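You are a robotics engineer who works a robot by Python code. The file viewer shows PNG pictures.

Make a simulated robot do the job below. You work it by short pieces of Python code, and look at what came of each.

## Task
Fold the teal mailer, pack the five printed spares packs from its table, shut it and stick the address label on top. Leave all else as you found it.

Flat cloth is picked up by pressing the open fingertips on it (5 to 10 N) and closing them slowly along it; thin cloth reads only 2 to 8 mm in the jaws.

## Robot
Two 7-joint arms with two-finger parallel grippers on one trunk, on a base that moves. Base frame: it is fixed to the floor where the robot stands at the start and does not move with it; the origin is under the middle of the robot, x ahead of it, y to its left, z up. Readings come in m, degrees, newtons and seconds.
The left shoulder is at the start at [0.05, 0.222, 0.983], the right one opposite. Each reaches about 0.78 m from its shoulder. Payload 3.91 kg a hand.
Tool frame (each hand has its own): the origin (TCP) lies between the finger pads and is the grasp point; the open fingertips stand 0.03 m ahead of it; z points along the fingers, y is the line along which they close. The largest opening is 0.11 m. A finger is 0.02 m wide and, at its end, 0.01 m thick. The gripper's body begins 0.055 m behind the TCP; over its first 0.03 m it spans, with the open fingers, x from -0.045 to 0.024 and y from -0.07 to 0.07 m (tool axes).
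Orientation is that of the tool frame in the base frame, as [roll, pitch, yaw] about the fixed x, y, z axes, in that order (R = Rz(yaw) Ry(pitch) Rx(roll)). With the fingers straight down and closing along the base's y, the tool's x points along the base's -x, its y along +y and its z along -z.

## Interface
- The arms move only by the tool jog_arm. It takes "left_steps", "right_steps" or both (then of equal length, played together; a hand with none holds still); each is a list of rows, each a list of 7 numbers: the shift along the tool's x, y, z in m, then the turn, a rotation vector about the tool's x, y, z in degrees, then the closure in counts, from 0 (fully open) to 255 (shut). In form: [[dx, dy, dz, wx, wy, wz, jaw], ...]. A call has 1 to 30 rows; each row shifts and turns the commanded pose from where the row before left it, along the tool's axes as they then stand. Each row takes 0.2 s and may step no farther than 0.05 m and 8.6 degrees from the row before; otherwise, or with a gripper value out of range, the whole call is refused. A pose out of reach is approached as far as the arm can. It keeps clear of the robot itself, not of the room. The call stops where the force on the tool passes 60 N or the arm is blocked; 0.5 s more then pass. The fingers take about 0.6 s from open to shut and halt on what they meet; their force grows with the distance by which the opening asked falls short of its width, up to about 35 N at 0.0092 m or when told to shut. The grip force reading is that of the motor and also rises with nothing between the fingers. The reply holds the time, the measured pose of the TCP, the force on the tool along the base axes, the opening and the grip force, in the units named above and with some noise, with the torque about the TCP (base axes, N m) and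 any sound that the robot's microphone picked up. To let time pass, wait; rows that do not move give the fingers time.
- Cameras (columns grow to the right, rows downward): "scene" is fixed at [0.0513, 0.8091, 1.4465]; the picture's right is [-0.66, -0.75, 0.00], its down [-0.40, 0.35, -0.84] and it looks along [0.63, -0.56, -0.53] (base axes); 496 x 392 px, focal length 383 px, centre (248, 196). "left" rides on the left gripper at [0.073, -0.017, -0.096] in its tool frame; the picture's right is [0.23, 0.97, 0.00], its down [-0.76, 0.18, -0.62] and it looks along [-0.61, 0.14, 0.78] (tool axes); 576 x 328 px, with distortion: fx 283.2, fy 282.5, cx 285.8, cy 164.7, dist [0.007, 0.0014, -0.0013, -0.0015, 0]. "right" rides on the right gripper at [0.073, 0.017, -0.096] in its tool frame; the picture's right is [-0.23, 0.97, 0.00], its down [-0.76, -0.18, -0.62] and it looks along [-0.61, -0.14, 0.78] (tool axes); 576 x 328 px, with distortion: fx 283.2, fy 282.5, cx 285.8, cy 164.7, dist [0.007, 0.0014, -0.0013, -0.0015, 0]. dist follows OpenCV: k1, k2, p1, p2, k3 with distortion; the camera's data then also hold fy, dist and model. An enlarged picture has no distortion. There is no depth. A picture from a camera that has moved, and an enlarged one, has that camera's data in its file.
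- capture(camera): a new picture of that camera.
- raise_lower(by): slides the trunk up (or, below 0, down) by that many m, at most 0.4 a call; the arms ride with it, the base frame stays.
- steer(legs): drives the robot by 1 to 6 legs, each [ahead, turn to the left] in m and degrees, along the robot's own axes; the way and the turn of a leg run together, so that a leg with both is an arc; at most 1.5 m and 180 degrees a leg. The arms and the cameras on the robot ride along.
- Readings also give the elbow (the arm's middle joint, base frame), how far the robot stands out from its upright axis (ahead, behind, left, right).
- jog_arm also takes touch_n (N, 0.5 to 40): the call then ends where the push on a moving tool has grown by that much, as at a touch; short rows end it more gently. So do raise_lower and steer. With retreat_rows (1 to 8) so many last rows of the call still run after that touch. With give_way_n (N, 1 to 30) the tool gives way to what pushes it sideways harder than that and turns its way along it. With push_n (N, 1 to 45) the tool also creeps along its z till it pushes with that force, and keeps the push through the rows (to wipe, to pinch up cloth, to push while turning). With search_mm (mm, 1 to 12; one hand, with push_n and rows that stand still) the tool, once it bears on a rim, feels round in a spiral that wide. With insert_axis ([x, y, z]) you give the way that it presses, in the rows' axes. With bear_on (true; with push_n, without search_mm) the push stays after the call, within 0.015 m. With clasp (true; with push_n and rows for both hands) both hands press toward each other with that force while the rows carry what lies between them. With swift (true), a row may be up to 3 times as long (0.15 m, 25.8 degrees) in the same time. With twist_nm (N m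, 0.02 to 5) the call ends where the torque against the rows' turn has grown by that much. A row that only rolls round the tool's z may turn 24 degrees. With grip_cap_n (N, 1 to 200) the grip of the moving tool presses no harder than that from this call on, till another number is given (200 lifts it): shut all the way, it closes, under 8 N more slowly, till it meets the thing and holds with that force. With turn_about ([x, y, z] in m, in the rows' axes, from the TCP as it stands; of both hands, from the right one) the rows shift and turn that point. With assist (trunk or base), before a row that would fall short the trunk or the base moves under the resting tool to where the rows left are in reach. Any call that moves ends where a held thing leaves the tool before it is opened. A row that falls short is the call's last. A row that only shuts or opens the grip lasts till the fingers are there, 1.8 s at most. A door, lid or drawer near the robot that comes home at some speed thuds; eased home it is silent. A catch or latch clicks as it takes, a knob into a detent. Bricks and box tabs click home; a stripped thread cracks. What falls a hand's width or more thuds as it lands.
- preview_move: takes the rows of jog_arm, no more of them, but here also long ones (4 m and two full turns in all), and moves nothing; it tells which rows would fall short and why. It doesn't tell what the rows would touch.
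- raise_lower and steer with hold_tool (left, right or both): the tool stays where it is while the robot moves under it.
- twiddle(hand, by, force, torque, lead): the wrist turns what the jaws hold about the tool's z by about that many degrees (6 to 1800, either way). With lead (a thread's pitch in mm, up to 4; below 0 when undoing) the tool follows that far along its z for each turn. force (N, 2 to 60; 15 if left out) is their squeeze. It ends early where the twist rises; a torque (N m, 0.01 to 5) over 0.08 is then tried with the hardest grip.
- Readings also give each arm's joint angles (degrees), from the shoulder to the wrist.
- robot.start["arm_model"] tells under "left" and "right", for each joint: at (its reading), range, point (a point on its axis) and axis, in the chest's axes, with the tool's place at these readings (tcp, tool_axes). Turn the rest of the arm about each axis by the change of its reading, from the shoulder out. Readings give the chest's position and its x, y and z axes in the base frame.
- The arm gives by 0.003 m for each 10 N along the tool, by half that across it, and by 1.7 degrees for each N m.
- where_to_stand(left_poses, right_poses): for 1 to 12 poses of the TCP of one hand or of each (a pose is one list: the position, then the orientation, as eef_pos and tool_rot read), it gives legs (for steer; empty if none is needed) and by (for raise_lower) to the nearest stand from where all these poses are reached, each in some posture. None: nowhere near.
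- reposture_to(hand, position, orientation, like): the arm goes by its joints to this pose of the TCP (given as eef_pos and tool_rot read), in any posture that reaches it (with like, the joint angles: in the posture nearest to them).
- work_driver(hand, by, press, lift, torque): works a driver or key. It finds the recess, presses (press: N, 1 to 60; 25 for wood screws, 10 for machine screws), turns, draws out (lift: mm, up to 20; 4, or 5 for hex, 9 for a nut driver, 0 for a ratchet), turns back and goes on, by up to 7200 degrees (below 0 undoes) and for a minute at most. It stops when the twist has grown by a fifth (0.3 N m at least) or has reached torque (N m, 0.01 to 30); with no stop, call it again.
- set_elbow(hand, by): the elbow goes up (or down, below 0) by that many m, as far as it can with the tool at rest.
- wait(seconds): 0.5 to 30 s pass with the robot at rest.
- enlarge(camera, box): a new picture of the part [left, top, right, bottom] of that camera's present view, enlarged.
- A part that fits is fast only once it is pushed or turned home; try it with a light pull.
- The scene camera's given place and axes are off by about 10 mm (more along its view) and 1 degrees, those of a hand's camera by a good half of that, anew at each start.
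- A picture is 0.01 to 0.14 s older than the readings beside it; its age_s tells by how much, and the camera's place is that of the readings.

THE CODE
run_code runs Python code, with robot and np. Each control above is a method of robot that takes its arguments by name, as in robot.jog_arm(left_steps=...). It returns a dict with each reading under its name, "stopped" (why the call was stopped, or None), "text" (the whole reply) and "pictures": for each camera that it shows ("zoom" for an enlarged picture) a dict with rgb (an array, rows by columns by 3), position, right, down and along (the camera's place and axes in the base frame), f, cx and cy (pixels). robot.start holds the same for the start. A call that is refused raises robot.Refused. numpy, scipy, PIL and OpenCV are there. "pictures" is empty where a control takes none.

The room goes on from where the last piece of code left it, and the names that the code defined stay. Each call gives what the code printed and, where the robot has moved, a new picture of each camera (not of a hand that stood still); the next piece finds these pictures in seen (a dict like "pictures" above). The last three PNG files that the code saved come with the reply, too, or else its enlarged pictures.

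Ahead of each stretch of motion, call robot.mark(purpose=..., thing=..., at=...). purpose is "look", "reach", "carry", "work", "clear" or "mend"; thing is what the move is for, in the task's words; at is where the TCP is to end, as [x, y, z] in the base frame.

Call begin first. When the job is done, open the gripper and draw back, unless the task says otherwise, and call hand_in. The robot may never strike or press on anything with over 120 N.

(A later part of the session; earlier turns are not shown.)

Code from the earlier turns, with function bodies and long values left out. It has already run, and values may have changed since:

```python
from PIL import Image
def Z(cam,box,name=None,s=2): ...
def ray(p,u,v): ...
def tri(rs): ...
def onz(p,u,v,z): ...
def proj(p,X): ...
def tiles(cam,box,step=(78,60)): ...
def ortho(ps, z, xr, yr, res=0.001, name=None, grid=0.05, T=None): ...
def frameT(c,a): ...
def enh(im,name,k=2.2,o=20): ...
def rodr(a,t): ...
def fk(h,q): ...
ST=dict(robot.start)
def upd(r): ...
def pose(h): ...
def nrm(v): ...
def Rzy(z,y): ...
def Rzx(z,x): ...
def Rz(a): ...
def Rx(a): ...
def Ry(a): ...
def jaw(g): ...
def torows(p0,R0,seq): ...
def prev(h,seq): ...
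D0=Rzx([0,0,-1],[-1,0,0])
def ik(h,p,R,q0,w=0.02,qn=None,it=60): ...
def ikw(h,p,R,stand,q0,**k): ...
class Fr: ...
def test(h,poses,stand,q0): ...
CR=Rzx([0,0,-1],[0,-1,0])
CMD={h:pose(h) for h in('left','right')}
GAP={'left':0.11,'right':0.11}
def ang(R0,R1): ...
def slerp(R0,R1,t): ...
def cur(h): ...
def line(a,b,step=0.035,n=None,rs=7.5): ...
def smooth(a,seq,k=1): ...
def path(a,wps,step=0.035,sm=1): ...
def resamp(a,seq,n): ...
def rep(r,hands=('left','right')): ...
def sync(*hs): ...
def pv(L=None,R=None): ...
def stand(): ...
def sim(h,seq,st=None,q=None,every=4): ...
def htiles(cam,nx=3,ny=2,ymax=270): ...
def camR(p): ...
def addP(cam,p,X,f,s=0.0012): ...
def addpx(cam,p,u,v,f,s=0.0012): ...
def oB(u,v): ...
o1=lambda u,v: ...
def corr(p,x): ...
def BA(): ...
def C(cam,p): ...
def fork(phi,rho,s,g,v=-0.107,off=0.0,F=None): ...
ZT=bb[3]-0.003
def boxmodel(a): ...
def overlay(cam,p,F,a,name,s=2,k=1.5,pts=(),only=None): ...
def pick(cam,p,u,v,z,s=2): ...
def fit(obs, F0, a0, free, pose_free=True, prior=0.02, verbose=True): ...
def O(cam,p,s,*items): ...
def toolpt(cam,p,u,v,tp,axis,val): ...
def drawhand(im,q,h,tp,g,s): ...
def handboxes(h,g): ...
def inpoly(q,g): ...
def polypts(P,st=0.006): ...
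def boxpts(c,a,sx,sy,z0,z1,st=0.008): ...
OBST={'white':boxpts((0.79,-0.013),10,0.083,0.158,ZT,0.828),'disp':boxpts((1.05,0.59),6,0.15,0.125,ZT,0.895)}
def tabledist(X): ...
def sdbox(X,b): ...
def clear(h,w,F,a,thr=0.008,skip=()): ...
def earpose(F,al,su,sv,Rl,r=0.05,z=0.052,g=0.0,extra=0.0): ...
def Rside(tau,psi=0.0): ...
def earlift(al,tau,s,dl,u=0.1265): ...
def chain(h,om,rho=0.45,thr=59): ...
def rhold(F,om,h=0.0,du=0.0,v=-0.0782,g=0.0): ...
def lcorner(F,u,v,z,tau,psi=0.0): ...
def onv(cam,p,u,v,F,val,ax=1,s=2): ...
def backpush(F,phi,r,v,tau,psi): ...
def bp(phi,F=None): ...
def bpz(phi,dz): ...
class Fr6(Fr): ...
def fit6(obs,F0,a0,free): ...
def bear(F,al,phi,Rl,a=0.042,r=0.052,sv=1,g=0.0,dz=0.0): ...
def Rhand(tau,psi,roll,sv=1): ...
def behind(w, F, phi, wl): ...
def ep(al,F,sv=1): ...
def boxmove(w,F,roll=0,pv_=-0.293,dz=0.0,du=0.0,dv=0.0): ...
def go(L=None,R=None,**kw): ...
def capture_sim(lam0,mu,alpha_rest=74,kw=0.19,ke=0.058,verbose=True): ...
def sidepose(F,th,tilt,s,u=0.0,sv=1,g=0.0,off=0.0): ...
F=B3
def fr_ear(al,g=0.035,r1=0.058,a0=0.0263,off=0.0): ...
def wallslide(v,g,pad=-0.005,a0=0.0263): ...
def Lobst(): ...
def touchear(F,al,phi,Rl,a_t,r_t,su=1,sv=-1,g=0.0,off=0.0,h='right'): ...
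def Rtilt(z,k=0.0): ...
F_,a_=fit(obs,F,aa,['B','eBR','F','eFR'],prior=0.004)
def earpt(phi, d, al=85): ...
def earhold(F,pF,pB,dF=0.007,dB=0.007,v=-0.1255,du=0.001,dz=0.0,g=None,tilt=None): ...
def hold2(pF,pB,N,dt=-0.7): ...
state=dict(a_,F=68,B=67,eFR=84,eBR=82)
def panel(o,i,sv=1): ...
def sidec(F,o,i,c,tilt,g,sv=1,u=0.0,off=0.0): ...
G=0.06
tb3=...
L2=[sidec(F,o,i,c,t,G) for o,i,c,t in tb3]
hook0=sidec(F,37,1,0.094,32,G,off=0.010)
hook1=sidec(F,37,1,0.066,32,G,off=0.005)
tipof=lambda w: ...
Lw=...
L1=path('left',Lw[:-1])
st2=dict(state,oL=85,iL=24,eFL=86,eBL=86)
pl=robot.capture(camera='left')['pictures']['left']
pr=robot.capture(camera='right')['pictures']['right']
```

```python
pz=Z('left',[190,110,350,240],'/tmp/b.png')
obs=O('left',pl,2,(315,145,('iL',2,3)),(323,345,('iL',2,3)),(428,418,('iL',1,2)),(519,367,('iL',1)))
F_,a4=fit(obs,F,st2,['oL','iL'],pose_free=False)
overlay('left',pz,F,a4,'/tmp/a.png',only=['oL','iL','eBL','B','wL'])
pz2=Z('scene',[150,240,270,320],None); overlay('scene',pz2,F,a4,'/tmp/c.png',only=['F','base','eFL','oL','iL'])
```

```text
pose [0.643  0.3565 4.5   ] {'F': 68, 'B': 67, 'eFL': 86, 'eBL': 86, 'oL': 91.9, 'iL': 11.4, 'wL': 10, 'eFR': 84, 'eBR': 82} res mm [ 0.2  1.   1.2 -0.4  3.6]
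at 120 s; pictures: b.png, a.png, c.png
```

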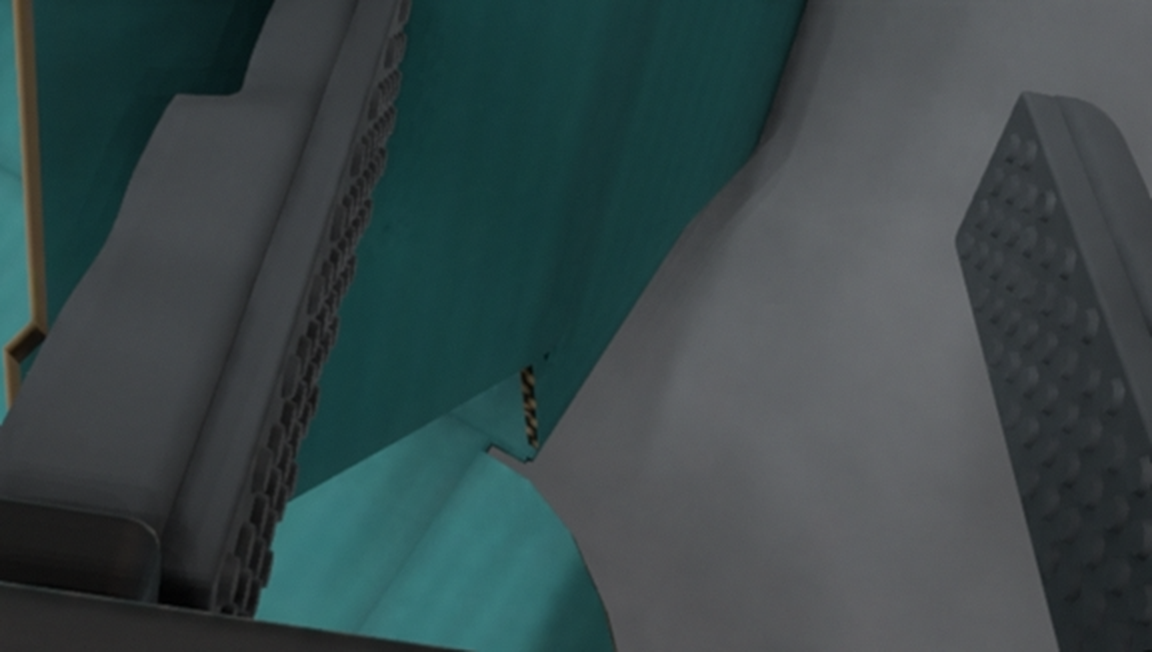

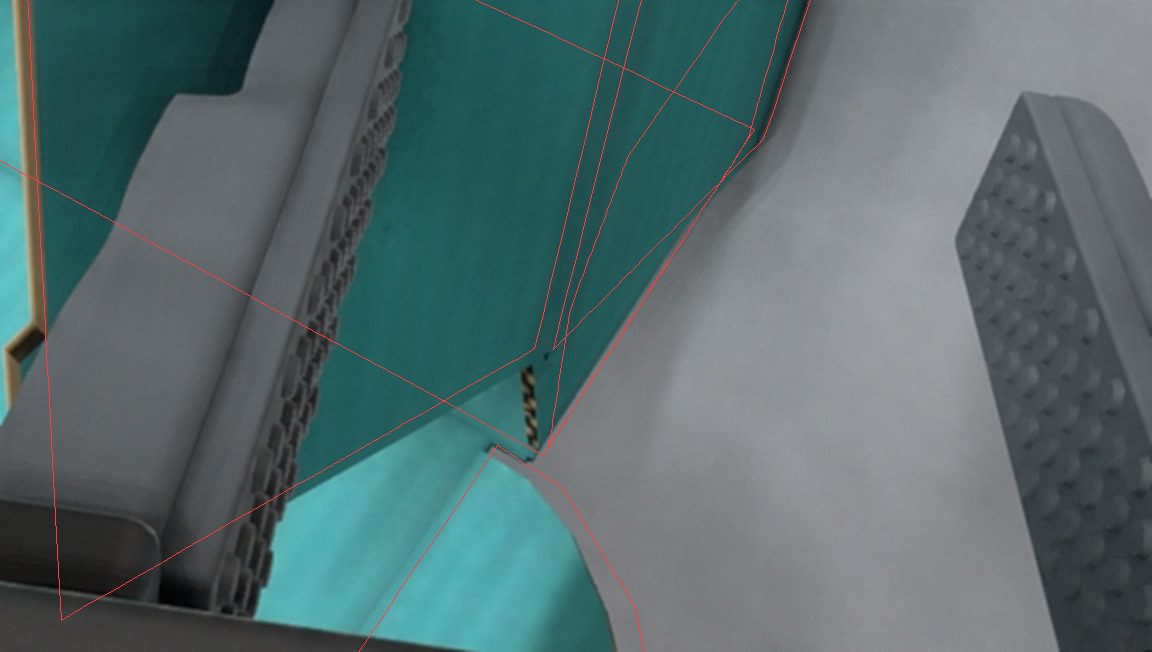

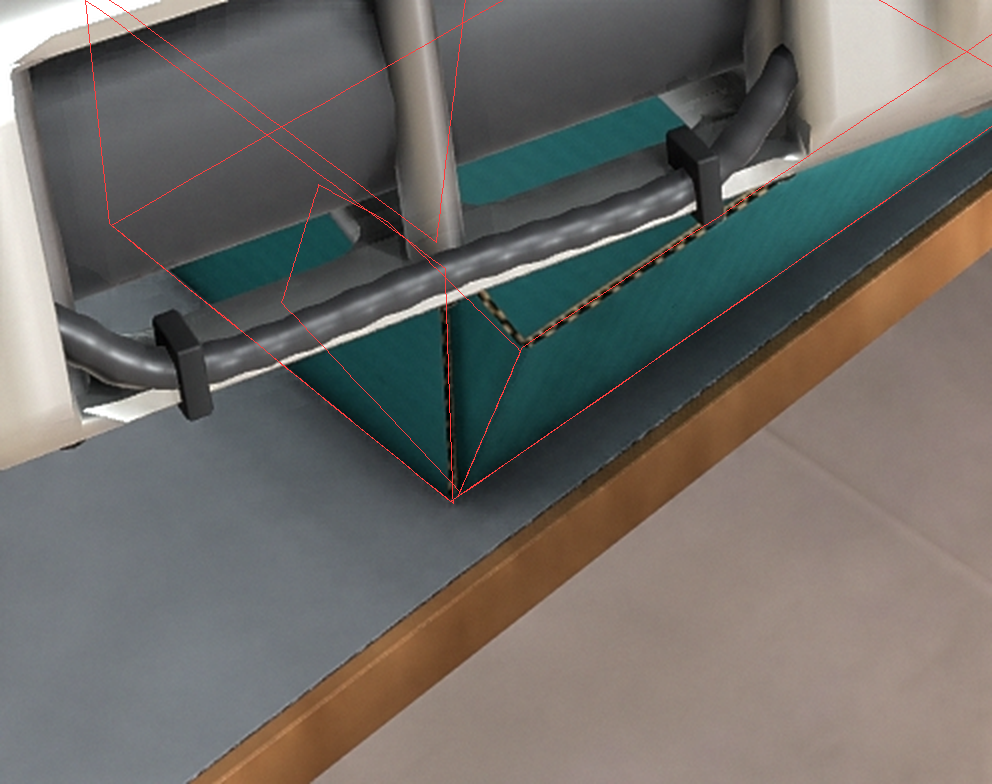

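```python
def hold3(pF,pB,N):
    def one(cu,du0,dz0,dp):
        rho=np.hypot(du0,dz0); t=np.arctan2(du0,dz0)+np.radians(dp*0.95)
        return np.array([cu-rho*np.sin(t)-0.005,0.0015+rho*np.cos(t)-0.005])
    A=one(0.078,0.0393,0.0942,pF-69)*[-1,1]; B=one(0.080,0.0397,0.0947,pB-67); D=B-A; c=(A+B)/2
    t=np.degrees(np.arctan2(D[1],D[0]+0.01))-0.6
    return F.tip([c[0]-0.0007,-0.1255,c[1]-0.0004*N],Ry(-t)@CR,float(D[0]))
ph_=np.linspace(0,1,11)
poses=[hold3(69+(88-69)*s,67+(88-67)*s,21+2*min(1,3*s)) for s in ph_]
gaps=[hold3(69+(88-69)*max(0,s-0.06),67+(88-67)*max(0,s-0.06),0)[2] for s in ph_]
Rc=[(w[0],w[1],g) for w,g in zip(poses[1:],gaps[1:])]; Rc[0]=(Rc[0][0],Rc[0][1],min(Rc[0][2],GAP['right']-0.0033)); Rc.append((Rc[-1][0],Rc[-1][1],min(poses[-1][2],Rc[-1][2]-0.0033)))
print(tipof(cur('right')),GAP['right'])
for w in Rc: print(np.round(F.inv(w[0]+0.03*w[1][:,2]),4),round(w[2],4),round(np.degrees(np.arcsin(-(F.R.T@w[1])[2,1])),1))
robot.mark(purpose='work',thing='teal mailer, draw the front and back walls upright',at=[float(x) for x in Rc[-1][0]])
r=go(None,Rc)
st2=dict(a4,F=88,B=88,oL=90,iL=15,eFL=90,eBL=90)
pl=robot.capture(camera='left')['pictures']['left']; overlay('left',pl,F,st2,'/tmp/a.png')
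pr=robot.capture(camera='right')['pictures']['right']; overlay('right',pr,F,st2,'/tmp/b.png')
print(ST['left_ft_force'])
```

```text
[-0.    -0.125  0.083] 0.06946219349108246
[-0.0001 -0.1255  0.0809] 0.0662 -0.3
[-0.0002 -0.1255  0.0792] 0.0603 -0.5
[-0.0004 -0.1255  0.0774] 0.0542 -0.6
[-0.0005 -0.1255  0.0757] 0.0482 -0.9
[-0.0007 -0.1255  0.0739] 0.0424 -1.2
[-0.0008 -0.1255  0.0721] 0.0366 -1.6
[-0.0009 -0.1255  0.0701] 0.031 -2.1
[-0.001  -0.1255  0.0681] 0.0255 -2.9
[-0.0011 -0.1255  0.0659] 0.0201 -4.0
[-0.0012 -0.1255  0.0637] 0.0149 -5.6
[-0.0012 -0.1255  0.0637] 0.0116 -5.6
t 122.4 stopped: None
  right tcp [0.6534 0.2321 0.903 ] tipB [-0.0019 -0.1248  0.0726] dev mm [-1.1  0.6  8.9] deg 0.8 gap 0.0127 gF 0.1
      F_B [-1.7 -2.2 23.4] T_B [-0.11  0.12  0.04] q [  97.    1. -112.   84.  104.  -71.  -23.] elb [ 0.57 -0.02  1.19]
  >> right joints allow a turn about the tool's z of: [220.0, -150.0]
[1.0, 1.0, -0.2]
at 122 s; pictures: scene, right, a.png, b.png
```

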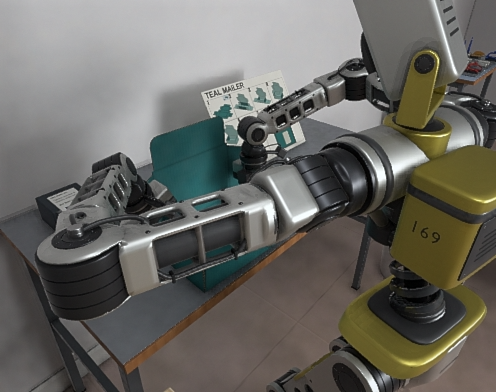

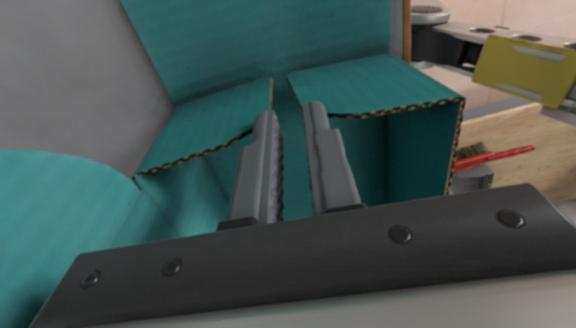

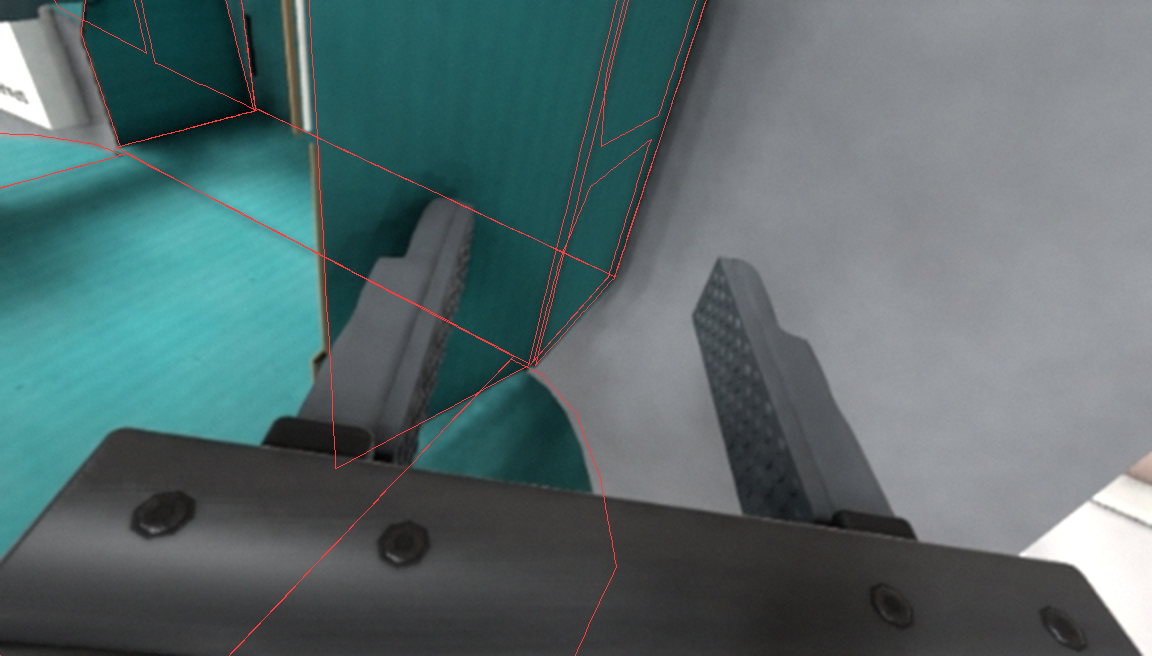

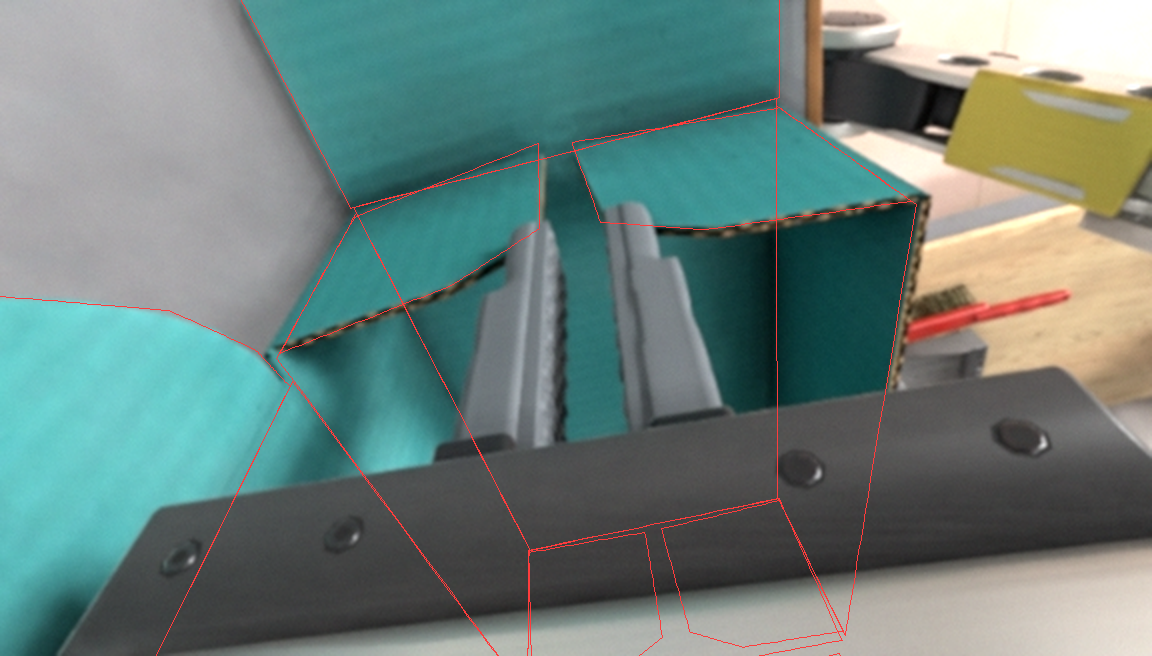

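```python
p,R=pose('left'); Rl=F.R.T@R; t=F.inv(p+0.03*R[:,2]); cc=t-(0.005+0.03)*Rl[:,1]-0.005*Rl[:,2]
for i in (10,12,15,18):
    h1,h2,w,n=panel(90,i); print(i,'c',round((cc-h2)@w,4),'n',round((cc-h2)@n,4))
biasL=F.R@np.array([-0.0015,0.0018,0.0012])
def comp(w,b): return (w[0]+b,w[1],w[2])
tbA=[(24,.0550,25),(36,.0540,24),(48,.0528,23),(60,.0516,22),(72,.0505,20.5),(84,.0495,19),(96,.0485,17.5)]
LA=[comp(sidec(F,90,i,c,t,G),biasL) for i,c,t in tbA]
st2.update(F=87,B=87)
for w,(i,c,t) in zip(LA,tbA):
    w0=comp(w,-biasL); Rl=F.R.T@w[1]; print(i,tipof(w0),'outer pad',np.round(F.inv(w0[0]+0.03*w0[1][:,2])+G/2*Rl[:,1],4),clear('left',w0,F,dict(st2,oL=90,iL=i),thr=0.012))
sim('left',LA,every=3)
```

```text
10 c 0.0546 n 0.0028
12 c 0.0545 n 0.0048
15 c 0.0541 n 0.0077
18 c 0.0536 n 0.0107
24 [0.    0.135 0.124] outer pad [0.     0.1617 0.1118] ['tip-/iL -1.3']
36 [0.    0.124 0.119] outer pad [0.     0.1517 0.1072] ['tip-/iL -1.2']
48 [0.    0.116 0.112] outer pad [0.     0.1433 0.1007] ['tip-/iL -1.1']
60 [-0.     0.109  0.104] outer pad [-0.      0.1367  0.0927] ['tip-/iL -0.7']
72 [0.    0.104 0.095] outer pad [0.     0.1324 0.0843] ['tip+/oL 8.5', 'tip-/iL -0.4']
84 [0.    0.102 0.085] outer pad [0.     0.1301 0.0753] ['tip+/eFL 9.3', 'tip+/eBL 9.3', 'tip+/oL 6.3', 'tip-/iL -0.7']
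96 [-0.     0.101  0.075] outer pad [-0.      0.13    0.0663] ['tip+/eFL 8.5', 'tip+/eBL 8.5', 'tip+/oL 6.1', 'tip-/iL -0.9']
   0 e=0.000 [ 36.  90. -44. 119. 106. -68.  35.] elb [0.38 0.74 1.16] d=0.33
   3 e=0.000 [ 37.  82. -45. 121.  97. -71.  44.] elb [0.4  0.73 1.13] d=0.32
   6 e=0.000 [ 37.  77. -47. 121.  87. -73.  49.] elb [0.42 0.72 1.11] d=0.32
at 122 s; pictures: none, as the robot has not moved
```

```python
tbA=[(24,.0532,25),(36,.0520,24),(48,.0508,23),(60,.0497,22),(72,.0487,20.5),(84,.0478,19),(96,.047,17.5)]
LA=[comp(sidec(F,90,i,c,t,G),biasL) for i,c,t in tbA]
robot.mark(purpose='work',thing='teal mailer, roll the left inner wall over the ears',at=[float(x) for x in LA[-1][0]])
r=go(LA)
st2.update(oL=90,iL=96)
pl=robot.capture(camera='left')['pictures']['left']; overlay('left',pl,F,st2,'/tmp/a.png')
pr=robot.capture(camera='right')['pictures']['right']; overlay('right',pr,F,st2,'/tmp/b.png')
print(ST['right_ft_force'],ST['right_torque'])
```

```text
t 124.5 stopped: None
  left tcp [0.6327 0.4678 0.9048] tipB [-0.0015  0.1029  0.0757] dev mm [ 0.1 -1.9 -0.9] deg 0.4 gap 0.06 gF 0.7
      F_B [ 1.  -0.6  2.6] T_B [-0.07  0.02  0.04] q [ 38.  77. -50. 121.  87. -73.  49.] elb [0.42 0.72 1.11]
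  >> left joints allow a turn about the tool's z of: [220.0, -120.0]
[-0.7, -2.6, 20.8] [-0.12, 0.14, 0.0]
at 125 s; pictures: scene, right, left, a.png, b.png
```

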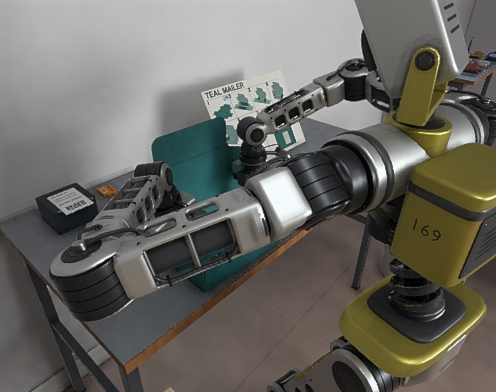

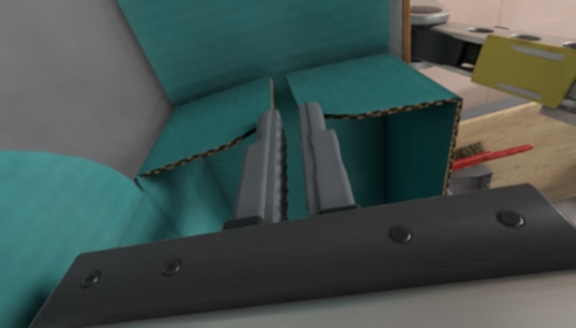

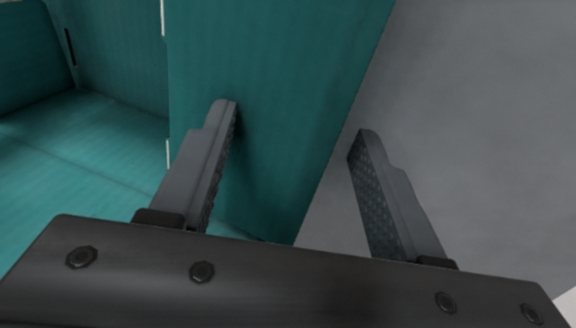

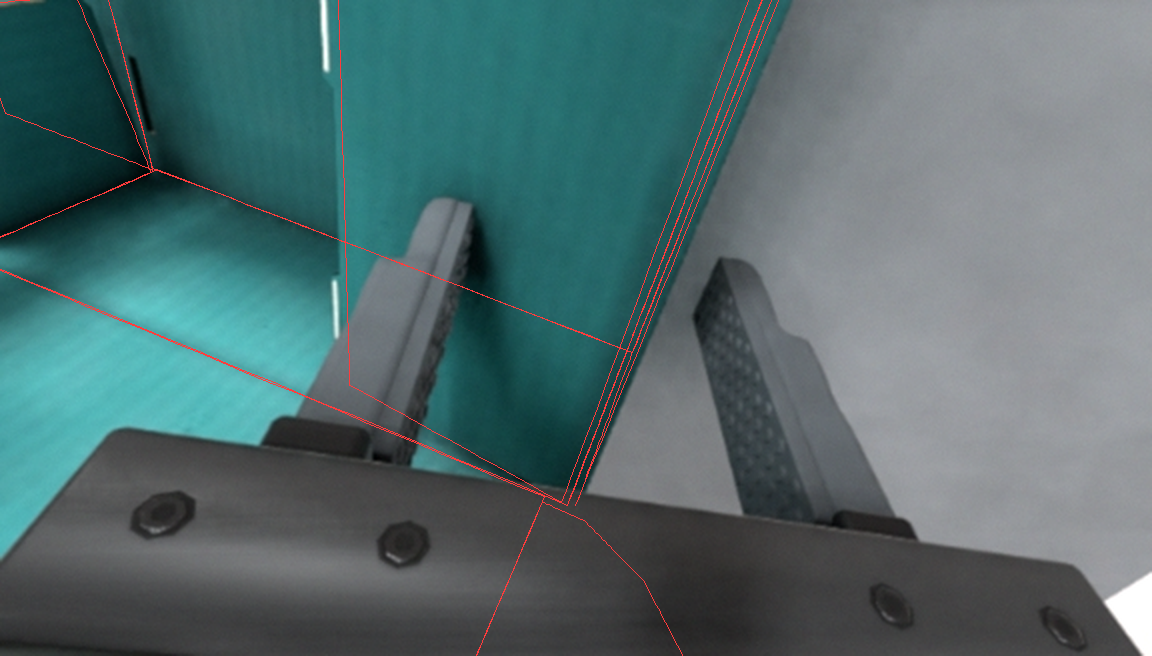

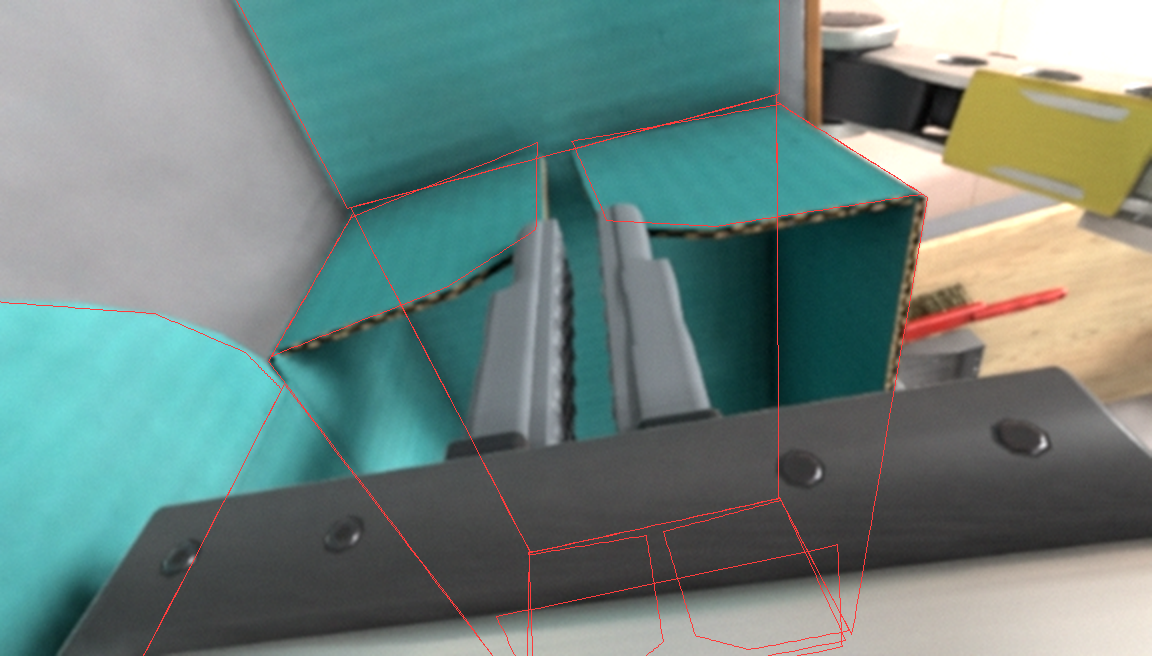

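```python
print(ST['right_finger_gap'],ST['right_gripper_force'])
def sideB(F,i,c,tilt,clr,sv=1,o=90):
    Rl=Rx(-sv*tilt)@D0; z=Rl[:,2]; yo=sv*Rl[:,1]; h1,h2,w,n=panel(o,i,sv)
    cc=h2+c*w+0.0075*n; pad=cc+0.005*yo+0.005*z
    g=(0.124+clr-sv*pad[1])/(sv*yo[1])
    return F.tip(pad+g/2*yo,Rl,g)
tbB=[(106,.0465,15.5,.0045),(116,.046,13,.004),(126,.0455,10.5,.0035),(135,.045,8,.003),(144,.045,6,.003),(152,.045,4,.003),(159,.045,2.5,.003),(166,.045,1,.0025)]
LB0=[sideB(F,*x) for x in tbB]
gs=[G]+[w[2] for w in LB0]
LB=[(w[0]+biasL,w[1],min(gs[k+1]*0.45+gs[k]*0.55,gs[k])) for k,w in enumerate(LB0)]
LB.append((LB[-1][0],LB[-1][1],min(gs[-1],LB[-1][2]-0.0033)))
LB[0]=(LB[0][0],LB[0][1],G)
for w0,w,x in zip(LB0+LB0[-1:],LB,tbB+tbB[-1:]): print(x[0],tipof(w0),round(w0[2],4),round(w[2],4),clear('left',w0,F,dict(st2,oL=90,iL=x[0]),thr=0.005))
r=go(LB)
st2.update(oL=89,iL=166)
pl=robot.capture(camera='left')['pictures']['left']; overlay('left',pl,F,st2,'/tmp/a.png')
print(ST['right_ft_force'],ST['right_torque'])
```

```text
0.0093 0.1
106 [0.    0.102 0.07 ] 0.0557 0.06 ['tip+/oL 4.5', 'tip-/iL 0.5']
116 [0.    0.102 0.063] 0.0524 0.0542 ['tip+/oL 4.3', 'tip-/iL 0.4']
126 [-0.     0.104  0.057] 0.0479 0.0504 ['tip+/oL 3.9', 'tip-/iL 0.3']
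135 [-0.     0.106  0.052] 0.0429 0.0456 ['tip+/oL 3.0', 'tip-/iL 0.3']
144 [0.    0.108 0.048] 0.038 0.0407 ['tip+/oL 3.4', 'tip-/iL -0.3']
152 [-0.     0.111  0.044] 0.033 0.0358 ['tip+/oL 3.0', 'tip-/iL -0.8']
159 [-0.     0.113  0.041] 0.0283 0.0309 ['tip+/oL 3.1', 'fin+/oL 4.3', 'tip-/iL -0.8']
166 [0.    0.115 0.039] 0.0227 0.0258 ['tip+/oL 2.6', 'fin+/oL 3.0', 'tip-/iL -0.4']
166 [0.    0.115 0.039] 0.0227 0.0225 ['tip+/oL 2.6', 'fin+/oL 3.0', 'tip-/iL -0.4']
t 127.0 stopped: None
  left tcp [0.6334 0.4696 0.8701] tipB [-0.0008  0.1129  0.0396] dev mm [ 1.1 -3.9 -0.6] deg 0.3 gap 0.0234 gF 2.3
      F_B [-1.6 -5.1  3.6] T_B [-0.18  0.02  0.  ] q [ 41.  67. -56. 120.  70. -87.  59.] elb [0.45 0.7  1.07]
  >> left joints allow a turn about the tool's z of: [230.0, -110.0]
[-0.2, -1.2, 21.1] [-0.06, 0.04, -0.01]
at 127 s; pictures: scene, left, a.png
```

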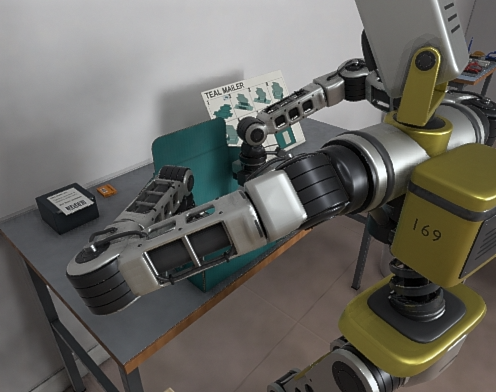

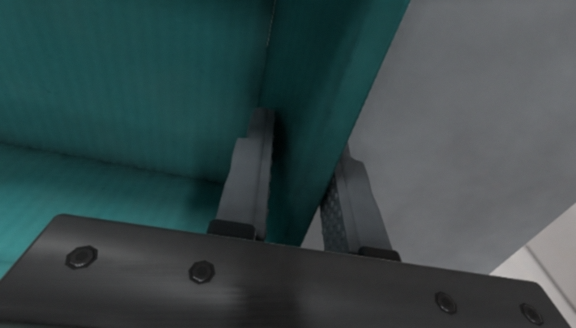

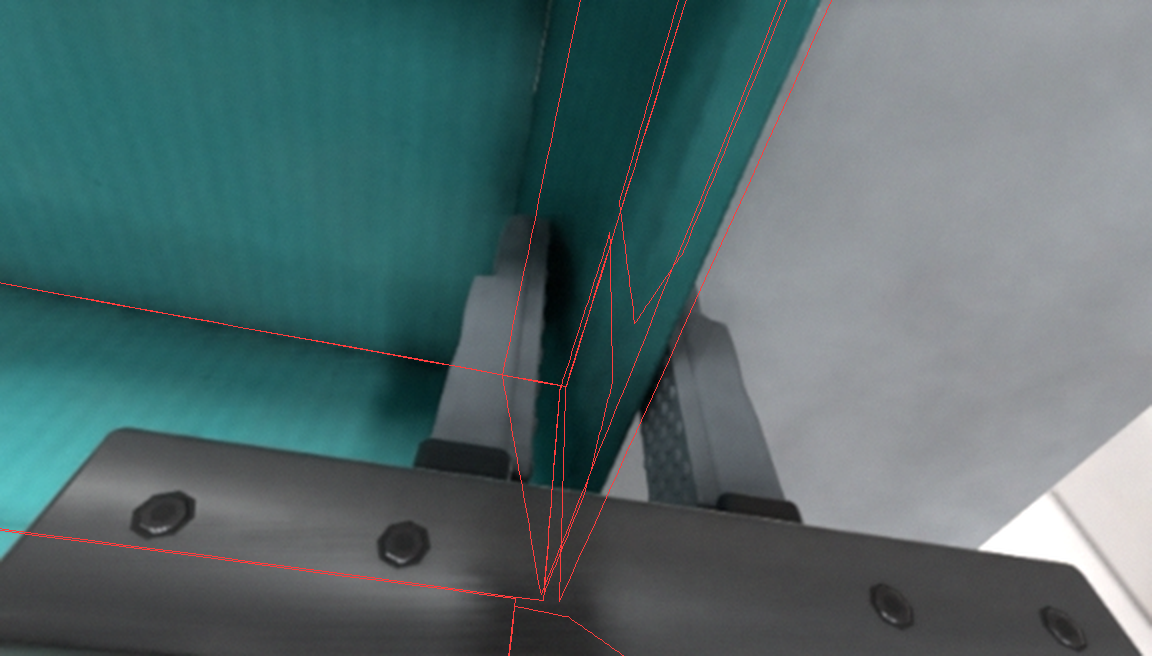

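```python
pz=Z('left',[220,0,420,130],'/tmp/b.png')
Image.fromarray(np.clip(pz['rgb'].astype(float)*2.6,0,255).astype(np.uint8)).resize((1152,656),Image.LANCZOS).save('/tmp/b.png')
pz2=Z('scene',[175,225,255,295],None); overlay('scene',pz2,F,None,'/tmp/c.png',k=2.2)
obs=O('left',pl,2,(548,10,('iL',2,3)),(535,85,('iL',2,3)),(521,180,('iL',2,3)))
F_,a5=fit(obs,F,dict(st2,oL=91),['iL'],pose_free=False)
print(np.round(F.inv(C('left',pl)['position']),4))
for uv in ((820,0),(700,285),(600,490)):
    o_,d_=ray(C('left',pl),uv[0]/2,uv[1]/2); print(F.inv(o_+d_*(ZT+0.086-o_[2])/d_[2]))
```

```text
pose [0.643  0.3565 4.5   ] {'F': 87, 'B': 87, 'eFL': 90, 'eBL': 90, 'oL': 91, 'iL': 161.2, 'wL': 10, 'eFR': 84, 'eBR': 82} res mm [ 0.3  0.2 -0.5]
[-0.0755  0.0943  0.1614]
[-0.0704  0.1225  0.086 ]
[-0.03    0.1233  0.086 ]
[0.0266 0.1217 0.086 ]
at 127 s; pictures: b.png, c.png
```

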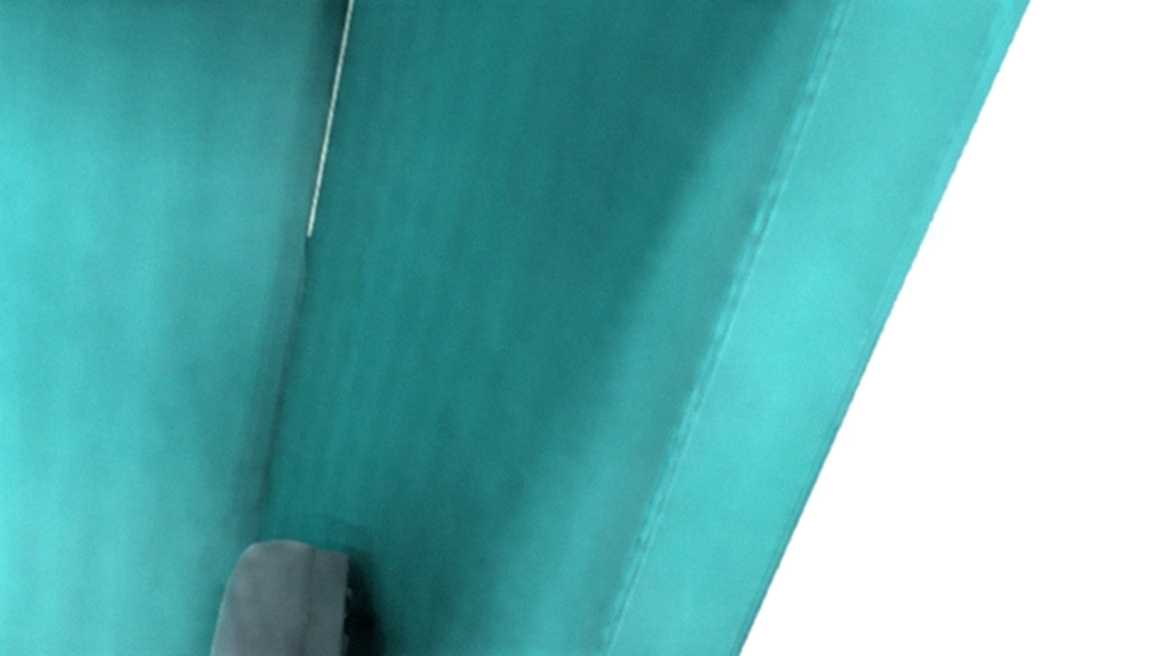

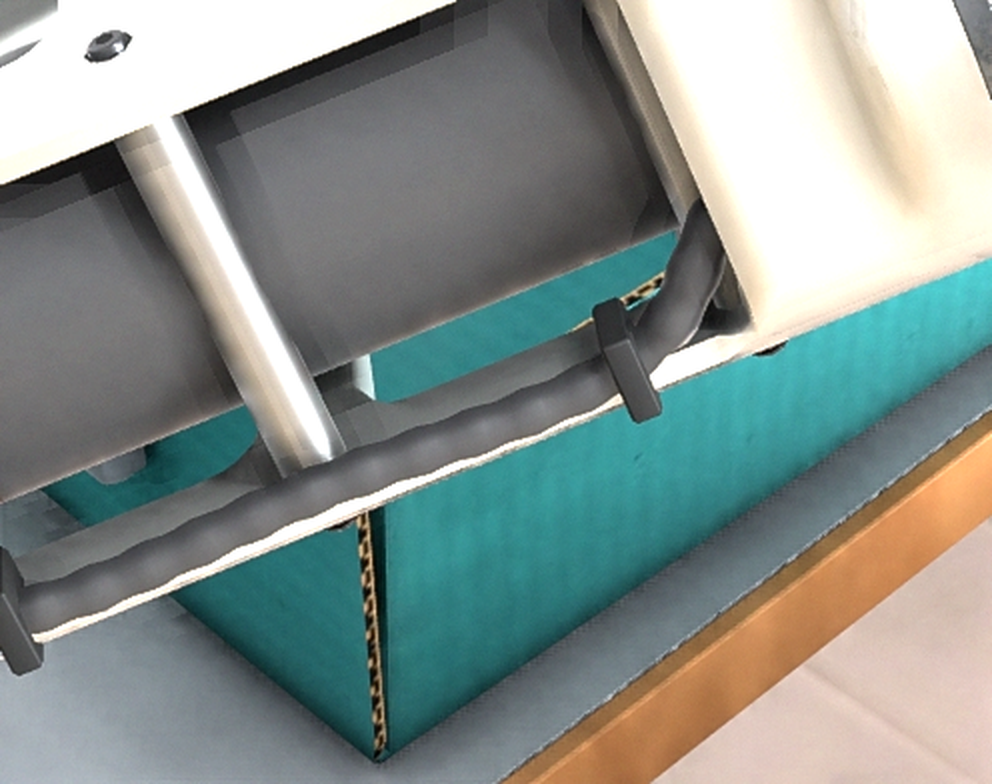

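```python
sq=[F.tip([0,v_,z_],D0,g_) for v_,z_,g_ in ((0.1172,0.0385,0.0192),(0.1188,0.0385,0.0155),(0.1201,0.0385,0.012),(0.1205,0.0385,0.0085),(0.1205,0.0385,0.004),(0.1205,0.0385,0.004))]
sq=[comp(w,biasL) for w in sq]
robot.mark(purpose='work',thing='teal mailer, press the left inner wall home',at=[float(x) for x in sq[-1][0]])
r=go(sq)
st2.update(oL=90,iL=180)
pl=robot.capture(camera='left')['pictures']['left']; overlay('left',pl,F,None,'/tmp/a.png',k=2.2)
print(ST['right_ft_force'],ST['right_torque']); print([l for l in r['text'].split('\n') if 'sound' in l.lower() or 'click' in l.lower() or 'hear' in l.lower()])
```

```text
t 128.4 stopped: None
  left tcp [0.6339 0.473  0.871 ] tipB [0.0001 0.1161 0.0405] dev mm [ 2.  -5.3  0.8] deg 1.4 gap 0.0189 gF 33.5
      F_B [-0.3 -8.2  4.7] T_B [-0.83 -0.   -0.1 ] q [ 41.  67. -56. 120.  70. -87.  58.] elb [0.45 0.7  1.08]
  >> left joints allow a turn about the tool's z of: [230.0, -110.0]
[-0.4, -1.5, 20.7] [-0.07, 0.1, -0.01]
[]
at 128 s; pictures: scene, left, a.png
```

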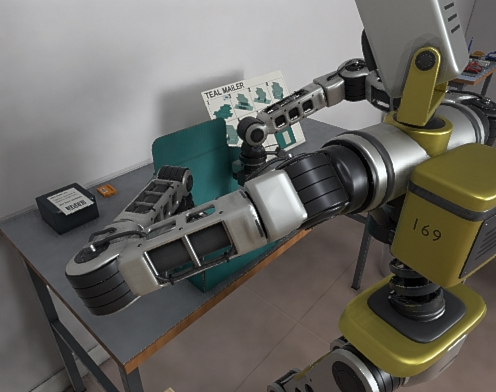

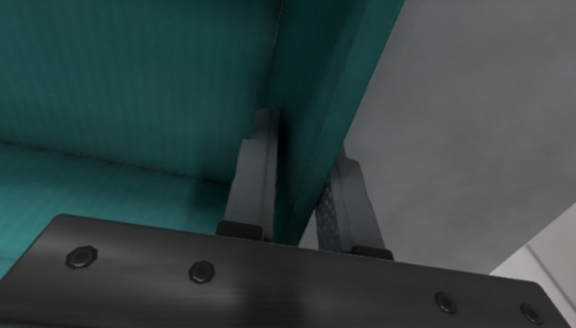

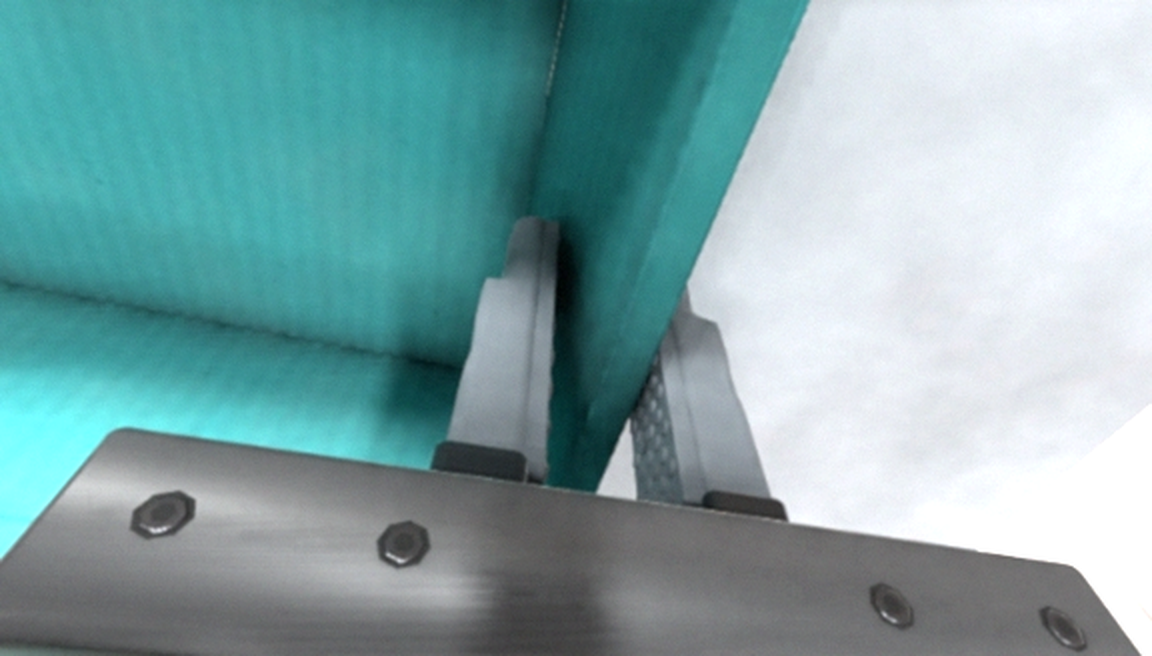

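```python
def pinch(v_out,g,z,tilt=0,sv=1,gc=None,u=0.0):
    Rl=Rx(-sv*tilt)@D0; yo=sv*Rl[:,1]
    return F.tip(np.array([u,sv*v_out,z])-g/2*yo,Rl,g if gc is None else gc)
dn=[pinch(0.128,0.0245,0.04),pinch(0.128,0.0245,0.04),pinch(0.128,0.0282,0.027),pinch(0.128,0.032,0.014)]
cl=[pinch(0.128,0.028,0.014,1,gc=0.032),pinch(0.128,0.023,0.014,2,gc=0.026),pinch(0.1278,0.018,0.014,3,gc=0.021),pinch(0.1272,0.0135,0.014,2.2,gc=0.016),pinch(0.126,0.010,0.014,0.8,gc=0.011),pinch(0.125,0.009,0.014,0,gc=0.006),pinch(0.125,0.009,0.014,0,gc=0.002),pinch(0.125,0.009,0.014,0,gc=0.002)]
for w in dn+cl[:3]: print(tipof(w),round(w[2],4),clear('left',w,F,dict(st2,oL=90,iL=164),thr=0.006))
robot.mark(purpose='mend',thing='teal mailer, press the left inner wall home lower down',at=[float(x) for x in cl[-1][0]])
r=go([comp(w,biasL) for w in dn+cl])
pl=robot.capture(camera='left')['pictures']['left']; overlay('left',pl,F,None,'/tmp/a.png',k=2.2)
print(ST['right_ft_force'],ST['right_torque']); print(r['text'][-600:])
```

```text
[-0.     0.116  0.04 ] 0.0245 ['tip+/oL 4.0', 'fin+/oL 4.0', 'tip-/iL -1.7']
[-0.     0.116  0.04 ] 0.0245 ['tip+/oL 4.0', 'fin+/oL 4.0', 'tip-/iL -1.7']
[-0.     0.114  0.027] 0.0282 ['tip+/oL 4.0', 'fin+/oL 4.0', 'tip-/iL -1.3']
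[-0.     0.112  0.014] 0.032 ['tip+/oL 4.0', 'fin+/oL 4.0', 'blk+/oL 4.2', 'tip-/iL -0.8']
[0.    0.114 0.014] 0.032 ['tip-/iL -2.8', 'fin-/iL 3.9']
[-0.     0.117  0.014] 0.026 ['tip+/oL 5.5', 'tip-/iL -6.1', 'fin-/iL -1.1']
[0.    0.119 0.014] 0.021 ['tip+/oL 5.3', 'tip-/iL -4.6', 'fin-/iL -5.1', 'blk-/iL 3.2']
t 131.2 stopped: None
  left tcp [0.6333 0.4777 0.8435] tipB [-0.0001  0.1217  0.013 ] dev mm [ 1.4 -0.6 -2.2] deg 0.3 gap 0.0089 gF 23.2
      F_B [-0.5  2.4  4.9] T_B [-0.03  0.06  0.  ] q [ 39.  66. -58. 118.  66. -85.  58.] elb [0.45 0.7  1.07]
  >> left joints allow a turn about the tool's z of: [230.0, -130.0]
[-0.3, -1.4, 18.4] [-0.09, 0.08, 0.0]
0, -85.7]
right_ft_force: [-0.3, -1.4, 18.4]
right_mean force: [-0.36, -1.59, 18.73]
right_torque: [-0.09, 0.08, 0.0]
right_finger_gap: 0.0099
right_gripper_force: 0.1
right_joint angles: [95.8, 0.8, -112.2, 82.9, 104.1, -70.8, -23.1]
right_elbow: [0.5698, -0.0194, 1.1891]
left joints allow a turn about the tool's z of: [230.0, -130.0]
trunk travel left (down, up): [-0.406, 0.076]
robot x, y, heading: [0.2478, 0.2263, -6.5]
stands out: [0.467, 0.293, 0.557, 0.293]
chest position: [0.2504, 0.2284, 1.1679]
chest axes: [[0.9936, -0.1133, 0.0016], [0.1133, 0.9936, 0.0004], [-0.0016, -0.0002, 1.0]]
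at 131 s; pictures: scene, left, a.png
```

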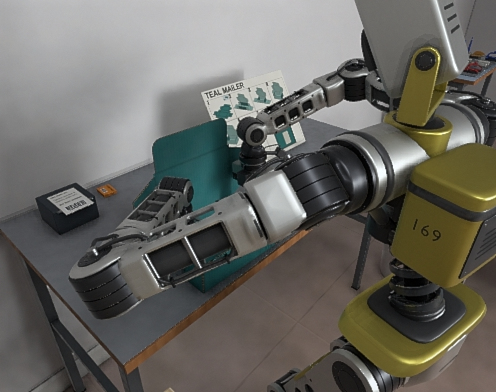

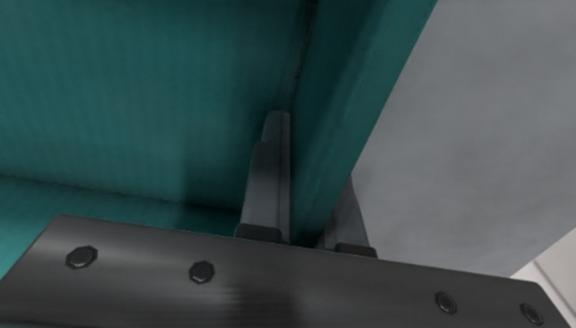

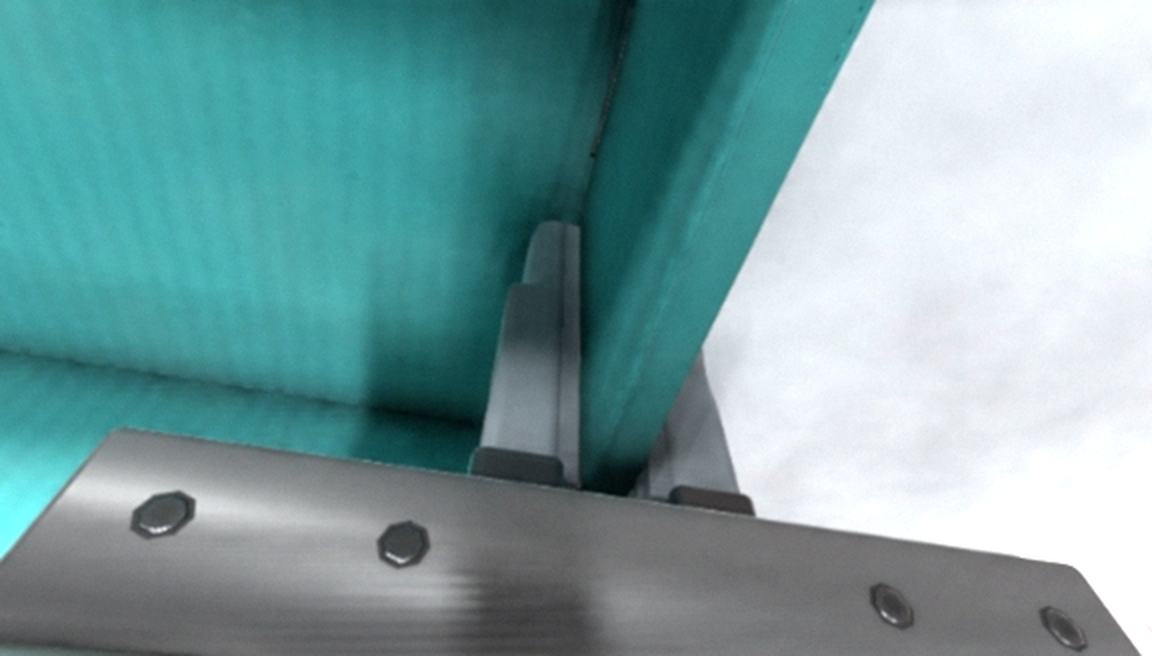

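```python
print(r['text'][:900]); print(r.keys())
pz=Z('left',[265,0,345,100],None)
Image.fromarray(np.clip(pz['rgb'].astype(float)*3.2,0,255).astype(np.uint8)).resize((1152,656),Image.LANCZOS).save('/tmp/b.png')
pz2=Z('scene',[165,225,265,305],None); overlay('scene',pz2,F,st2,'/tmp/c.png',k=2.0,only=['F','base','oL'])
pr=robot.capture(camera='right')['pictures']['right']; overlay('right',pr,F,st2,'/tmp/a.png')
```

```text
time: 131.2
left_eef_pos: [0.6333, 0.4777, 0.8435]
left_tool_rot: [179.7, 0.1, -175.6]
left_ft_force: [-0.7, 2.4, 4.9]
left_mean force: [-0.63, 2.13, 4.66]
left_torque: [-0.03, 0.06, 0.0]
left_finger_gap: 0.0089
left_gripper_force: 23.2
left_joint angles: [38.6, 66.1, -57.5, 117.7, 65.9, -85.1, 57.8]
left_elbow: [0.4483, 0.6959, 1.0693]
right_eef_pos: [0.6554, 0.233, 0.9005]
right_tool_rot: [175.0, 0.0, -85.7]
right_ft_force: [-0.3, -1.4, 18.4]
right_mean force: [-0.36, -1.59, 18.73]
right_torque: [-0.09, 0.08, 0.0]
right_finger_gap: 0.0099
right_gripper_force: 0.1
right_joint angles: [95.8, 0.8, -112.2, 82.9, 104.1, -70.8, -23.1]
right_elbow: [0.5698, -0.0194, 1.1891]
left joints allow a turn about the tool's z of: [230.0, -130.0]
trunk travel left (down, up): [-0.406, 0.076]
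robot x, y, heading: [0.2478, 0.2263, -6.5]
stands out: [0.467, 0.293, 0.557, 0.293]
chest position: [0.2504, 0.
dict_keys(['stopped', 'text', 'time', 'left_eef_pos', 'left_tool_rot', 'left_ft_force', 'left_mean force', 'left_torque', 'left_finger_gap', 'left_gripper_force', 'left_joint angles', 'left_elbow', 'right_eef_pos', 'right_tool_rot', 'right_ft_force', 'right_mean force', 'right_torque', 'right_finger_gap', 'right_gripper_force', 'right_joint angles', 'right_elbow', "left joints allow a turn about the tool's z of", 'trunk travel left (down, up)', 'robot x, y, heading', 'stands out', 'chest position', 'chest axes', 'pictures'])
at 131 s; pictures: b.png, c.png, a.png
```

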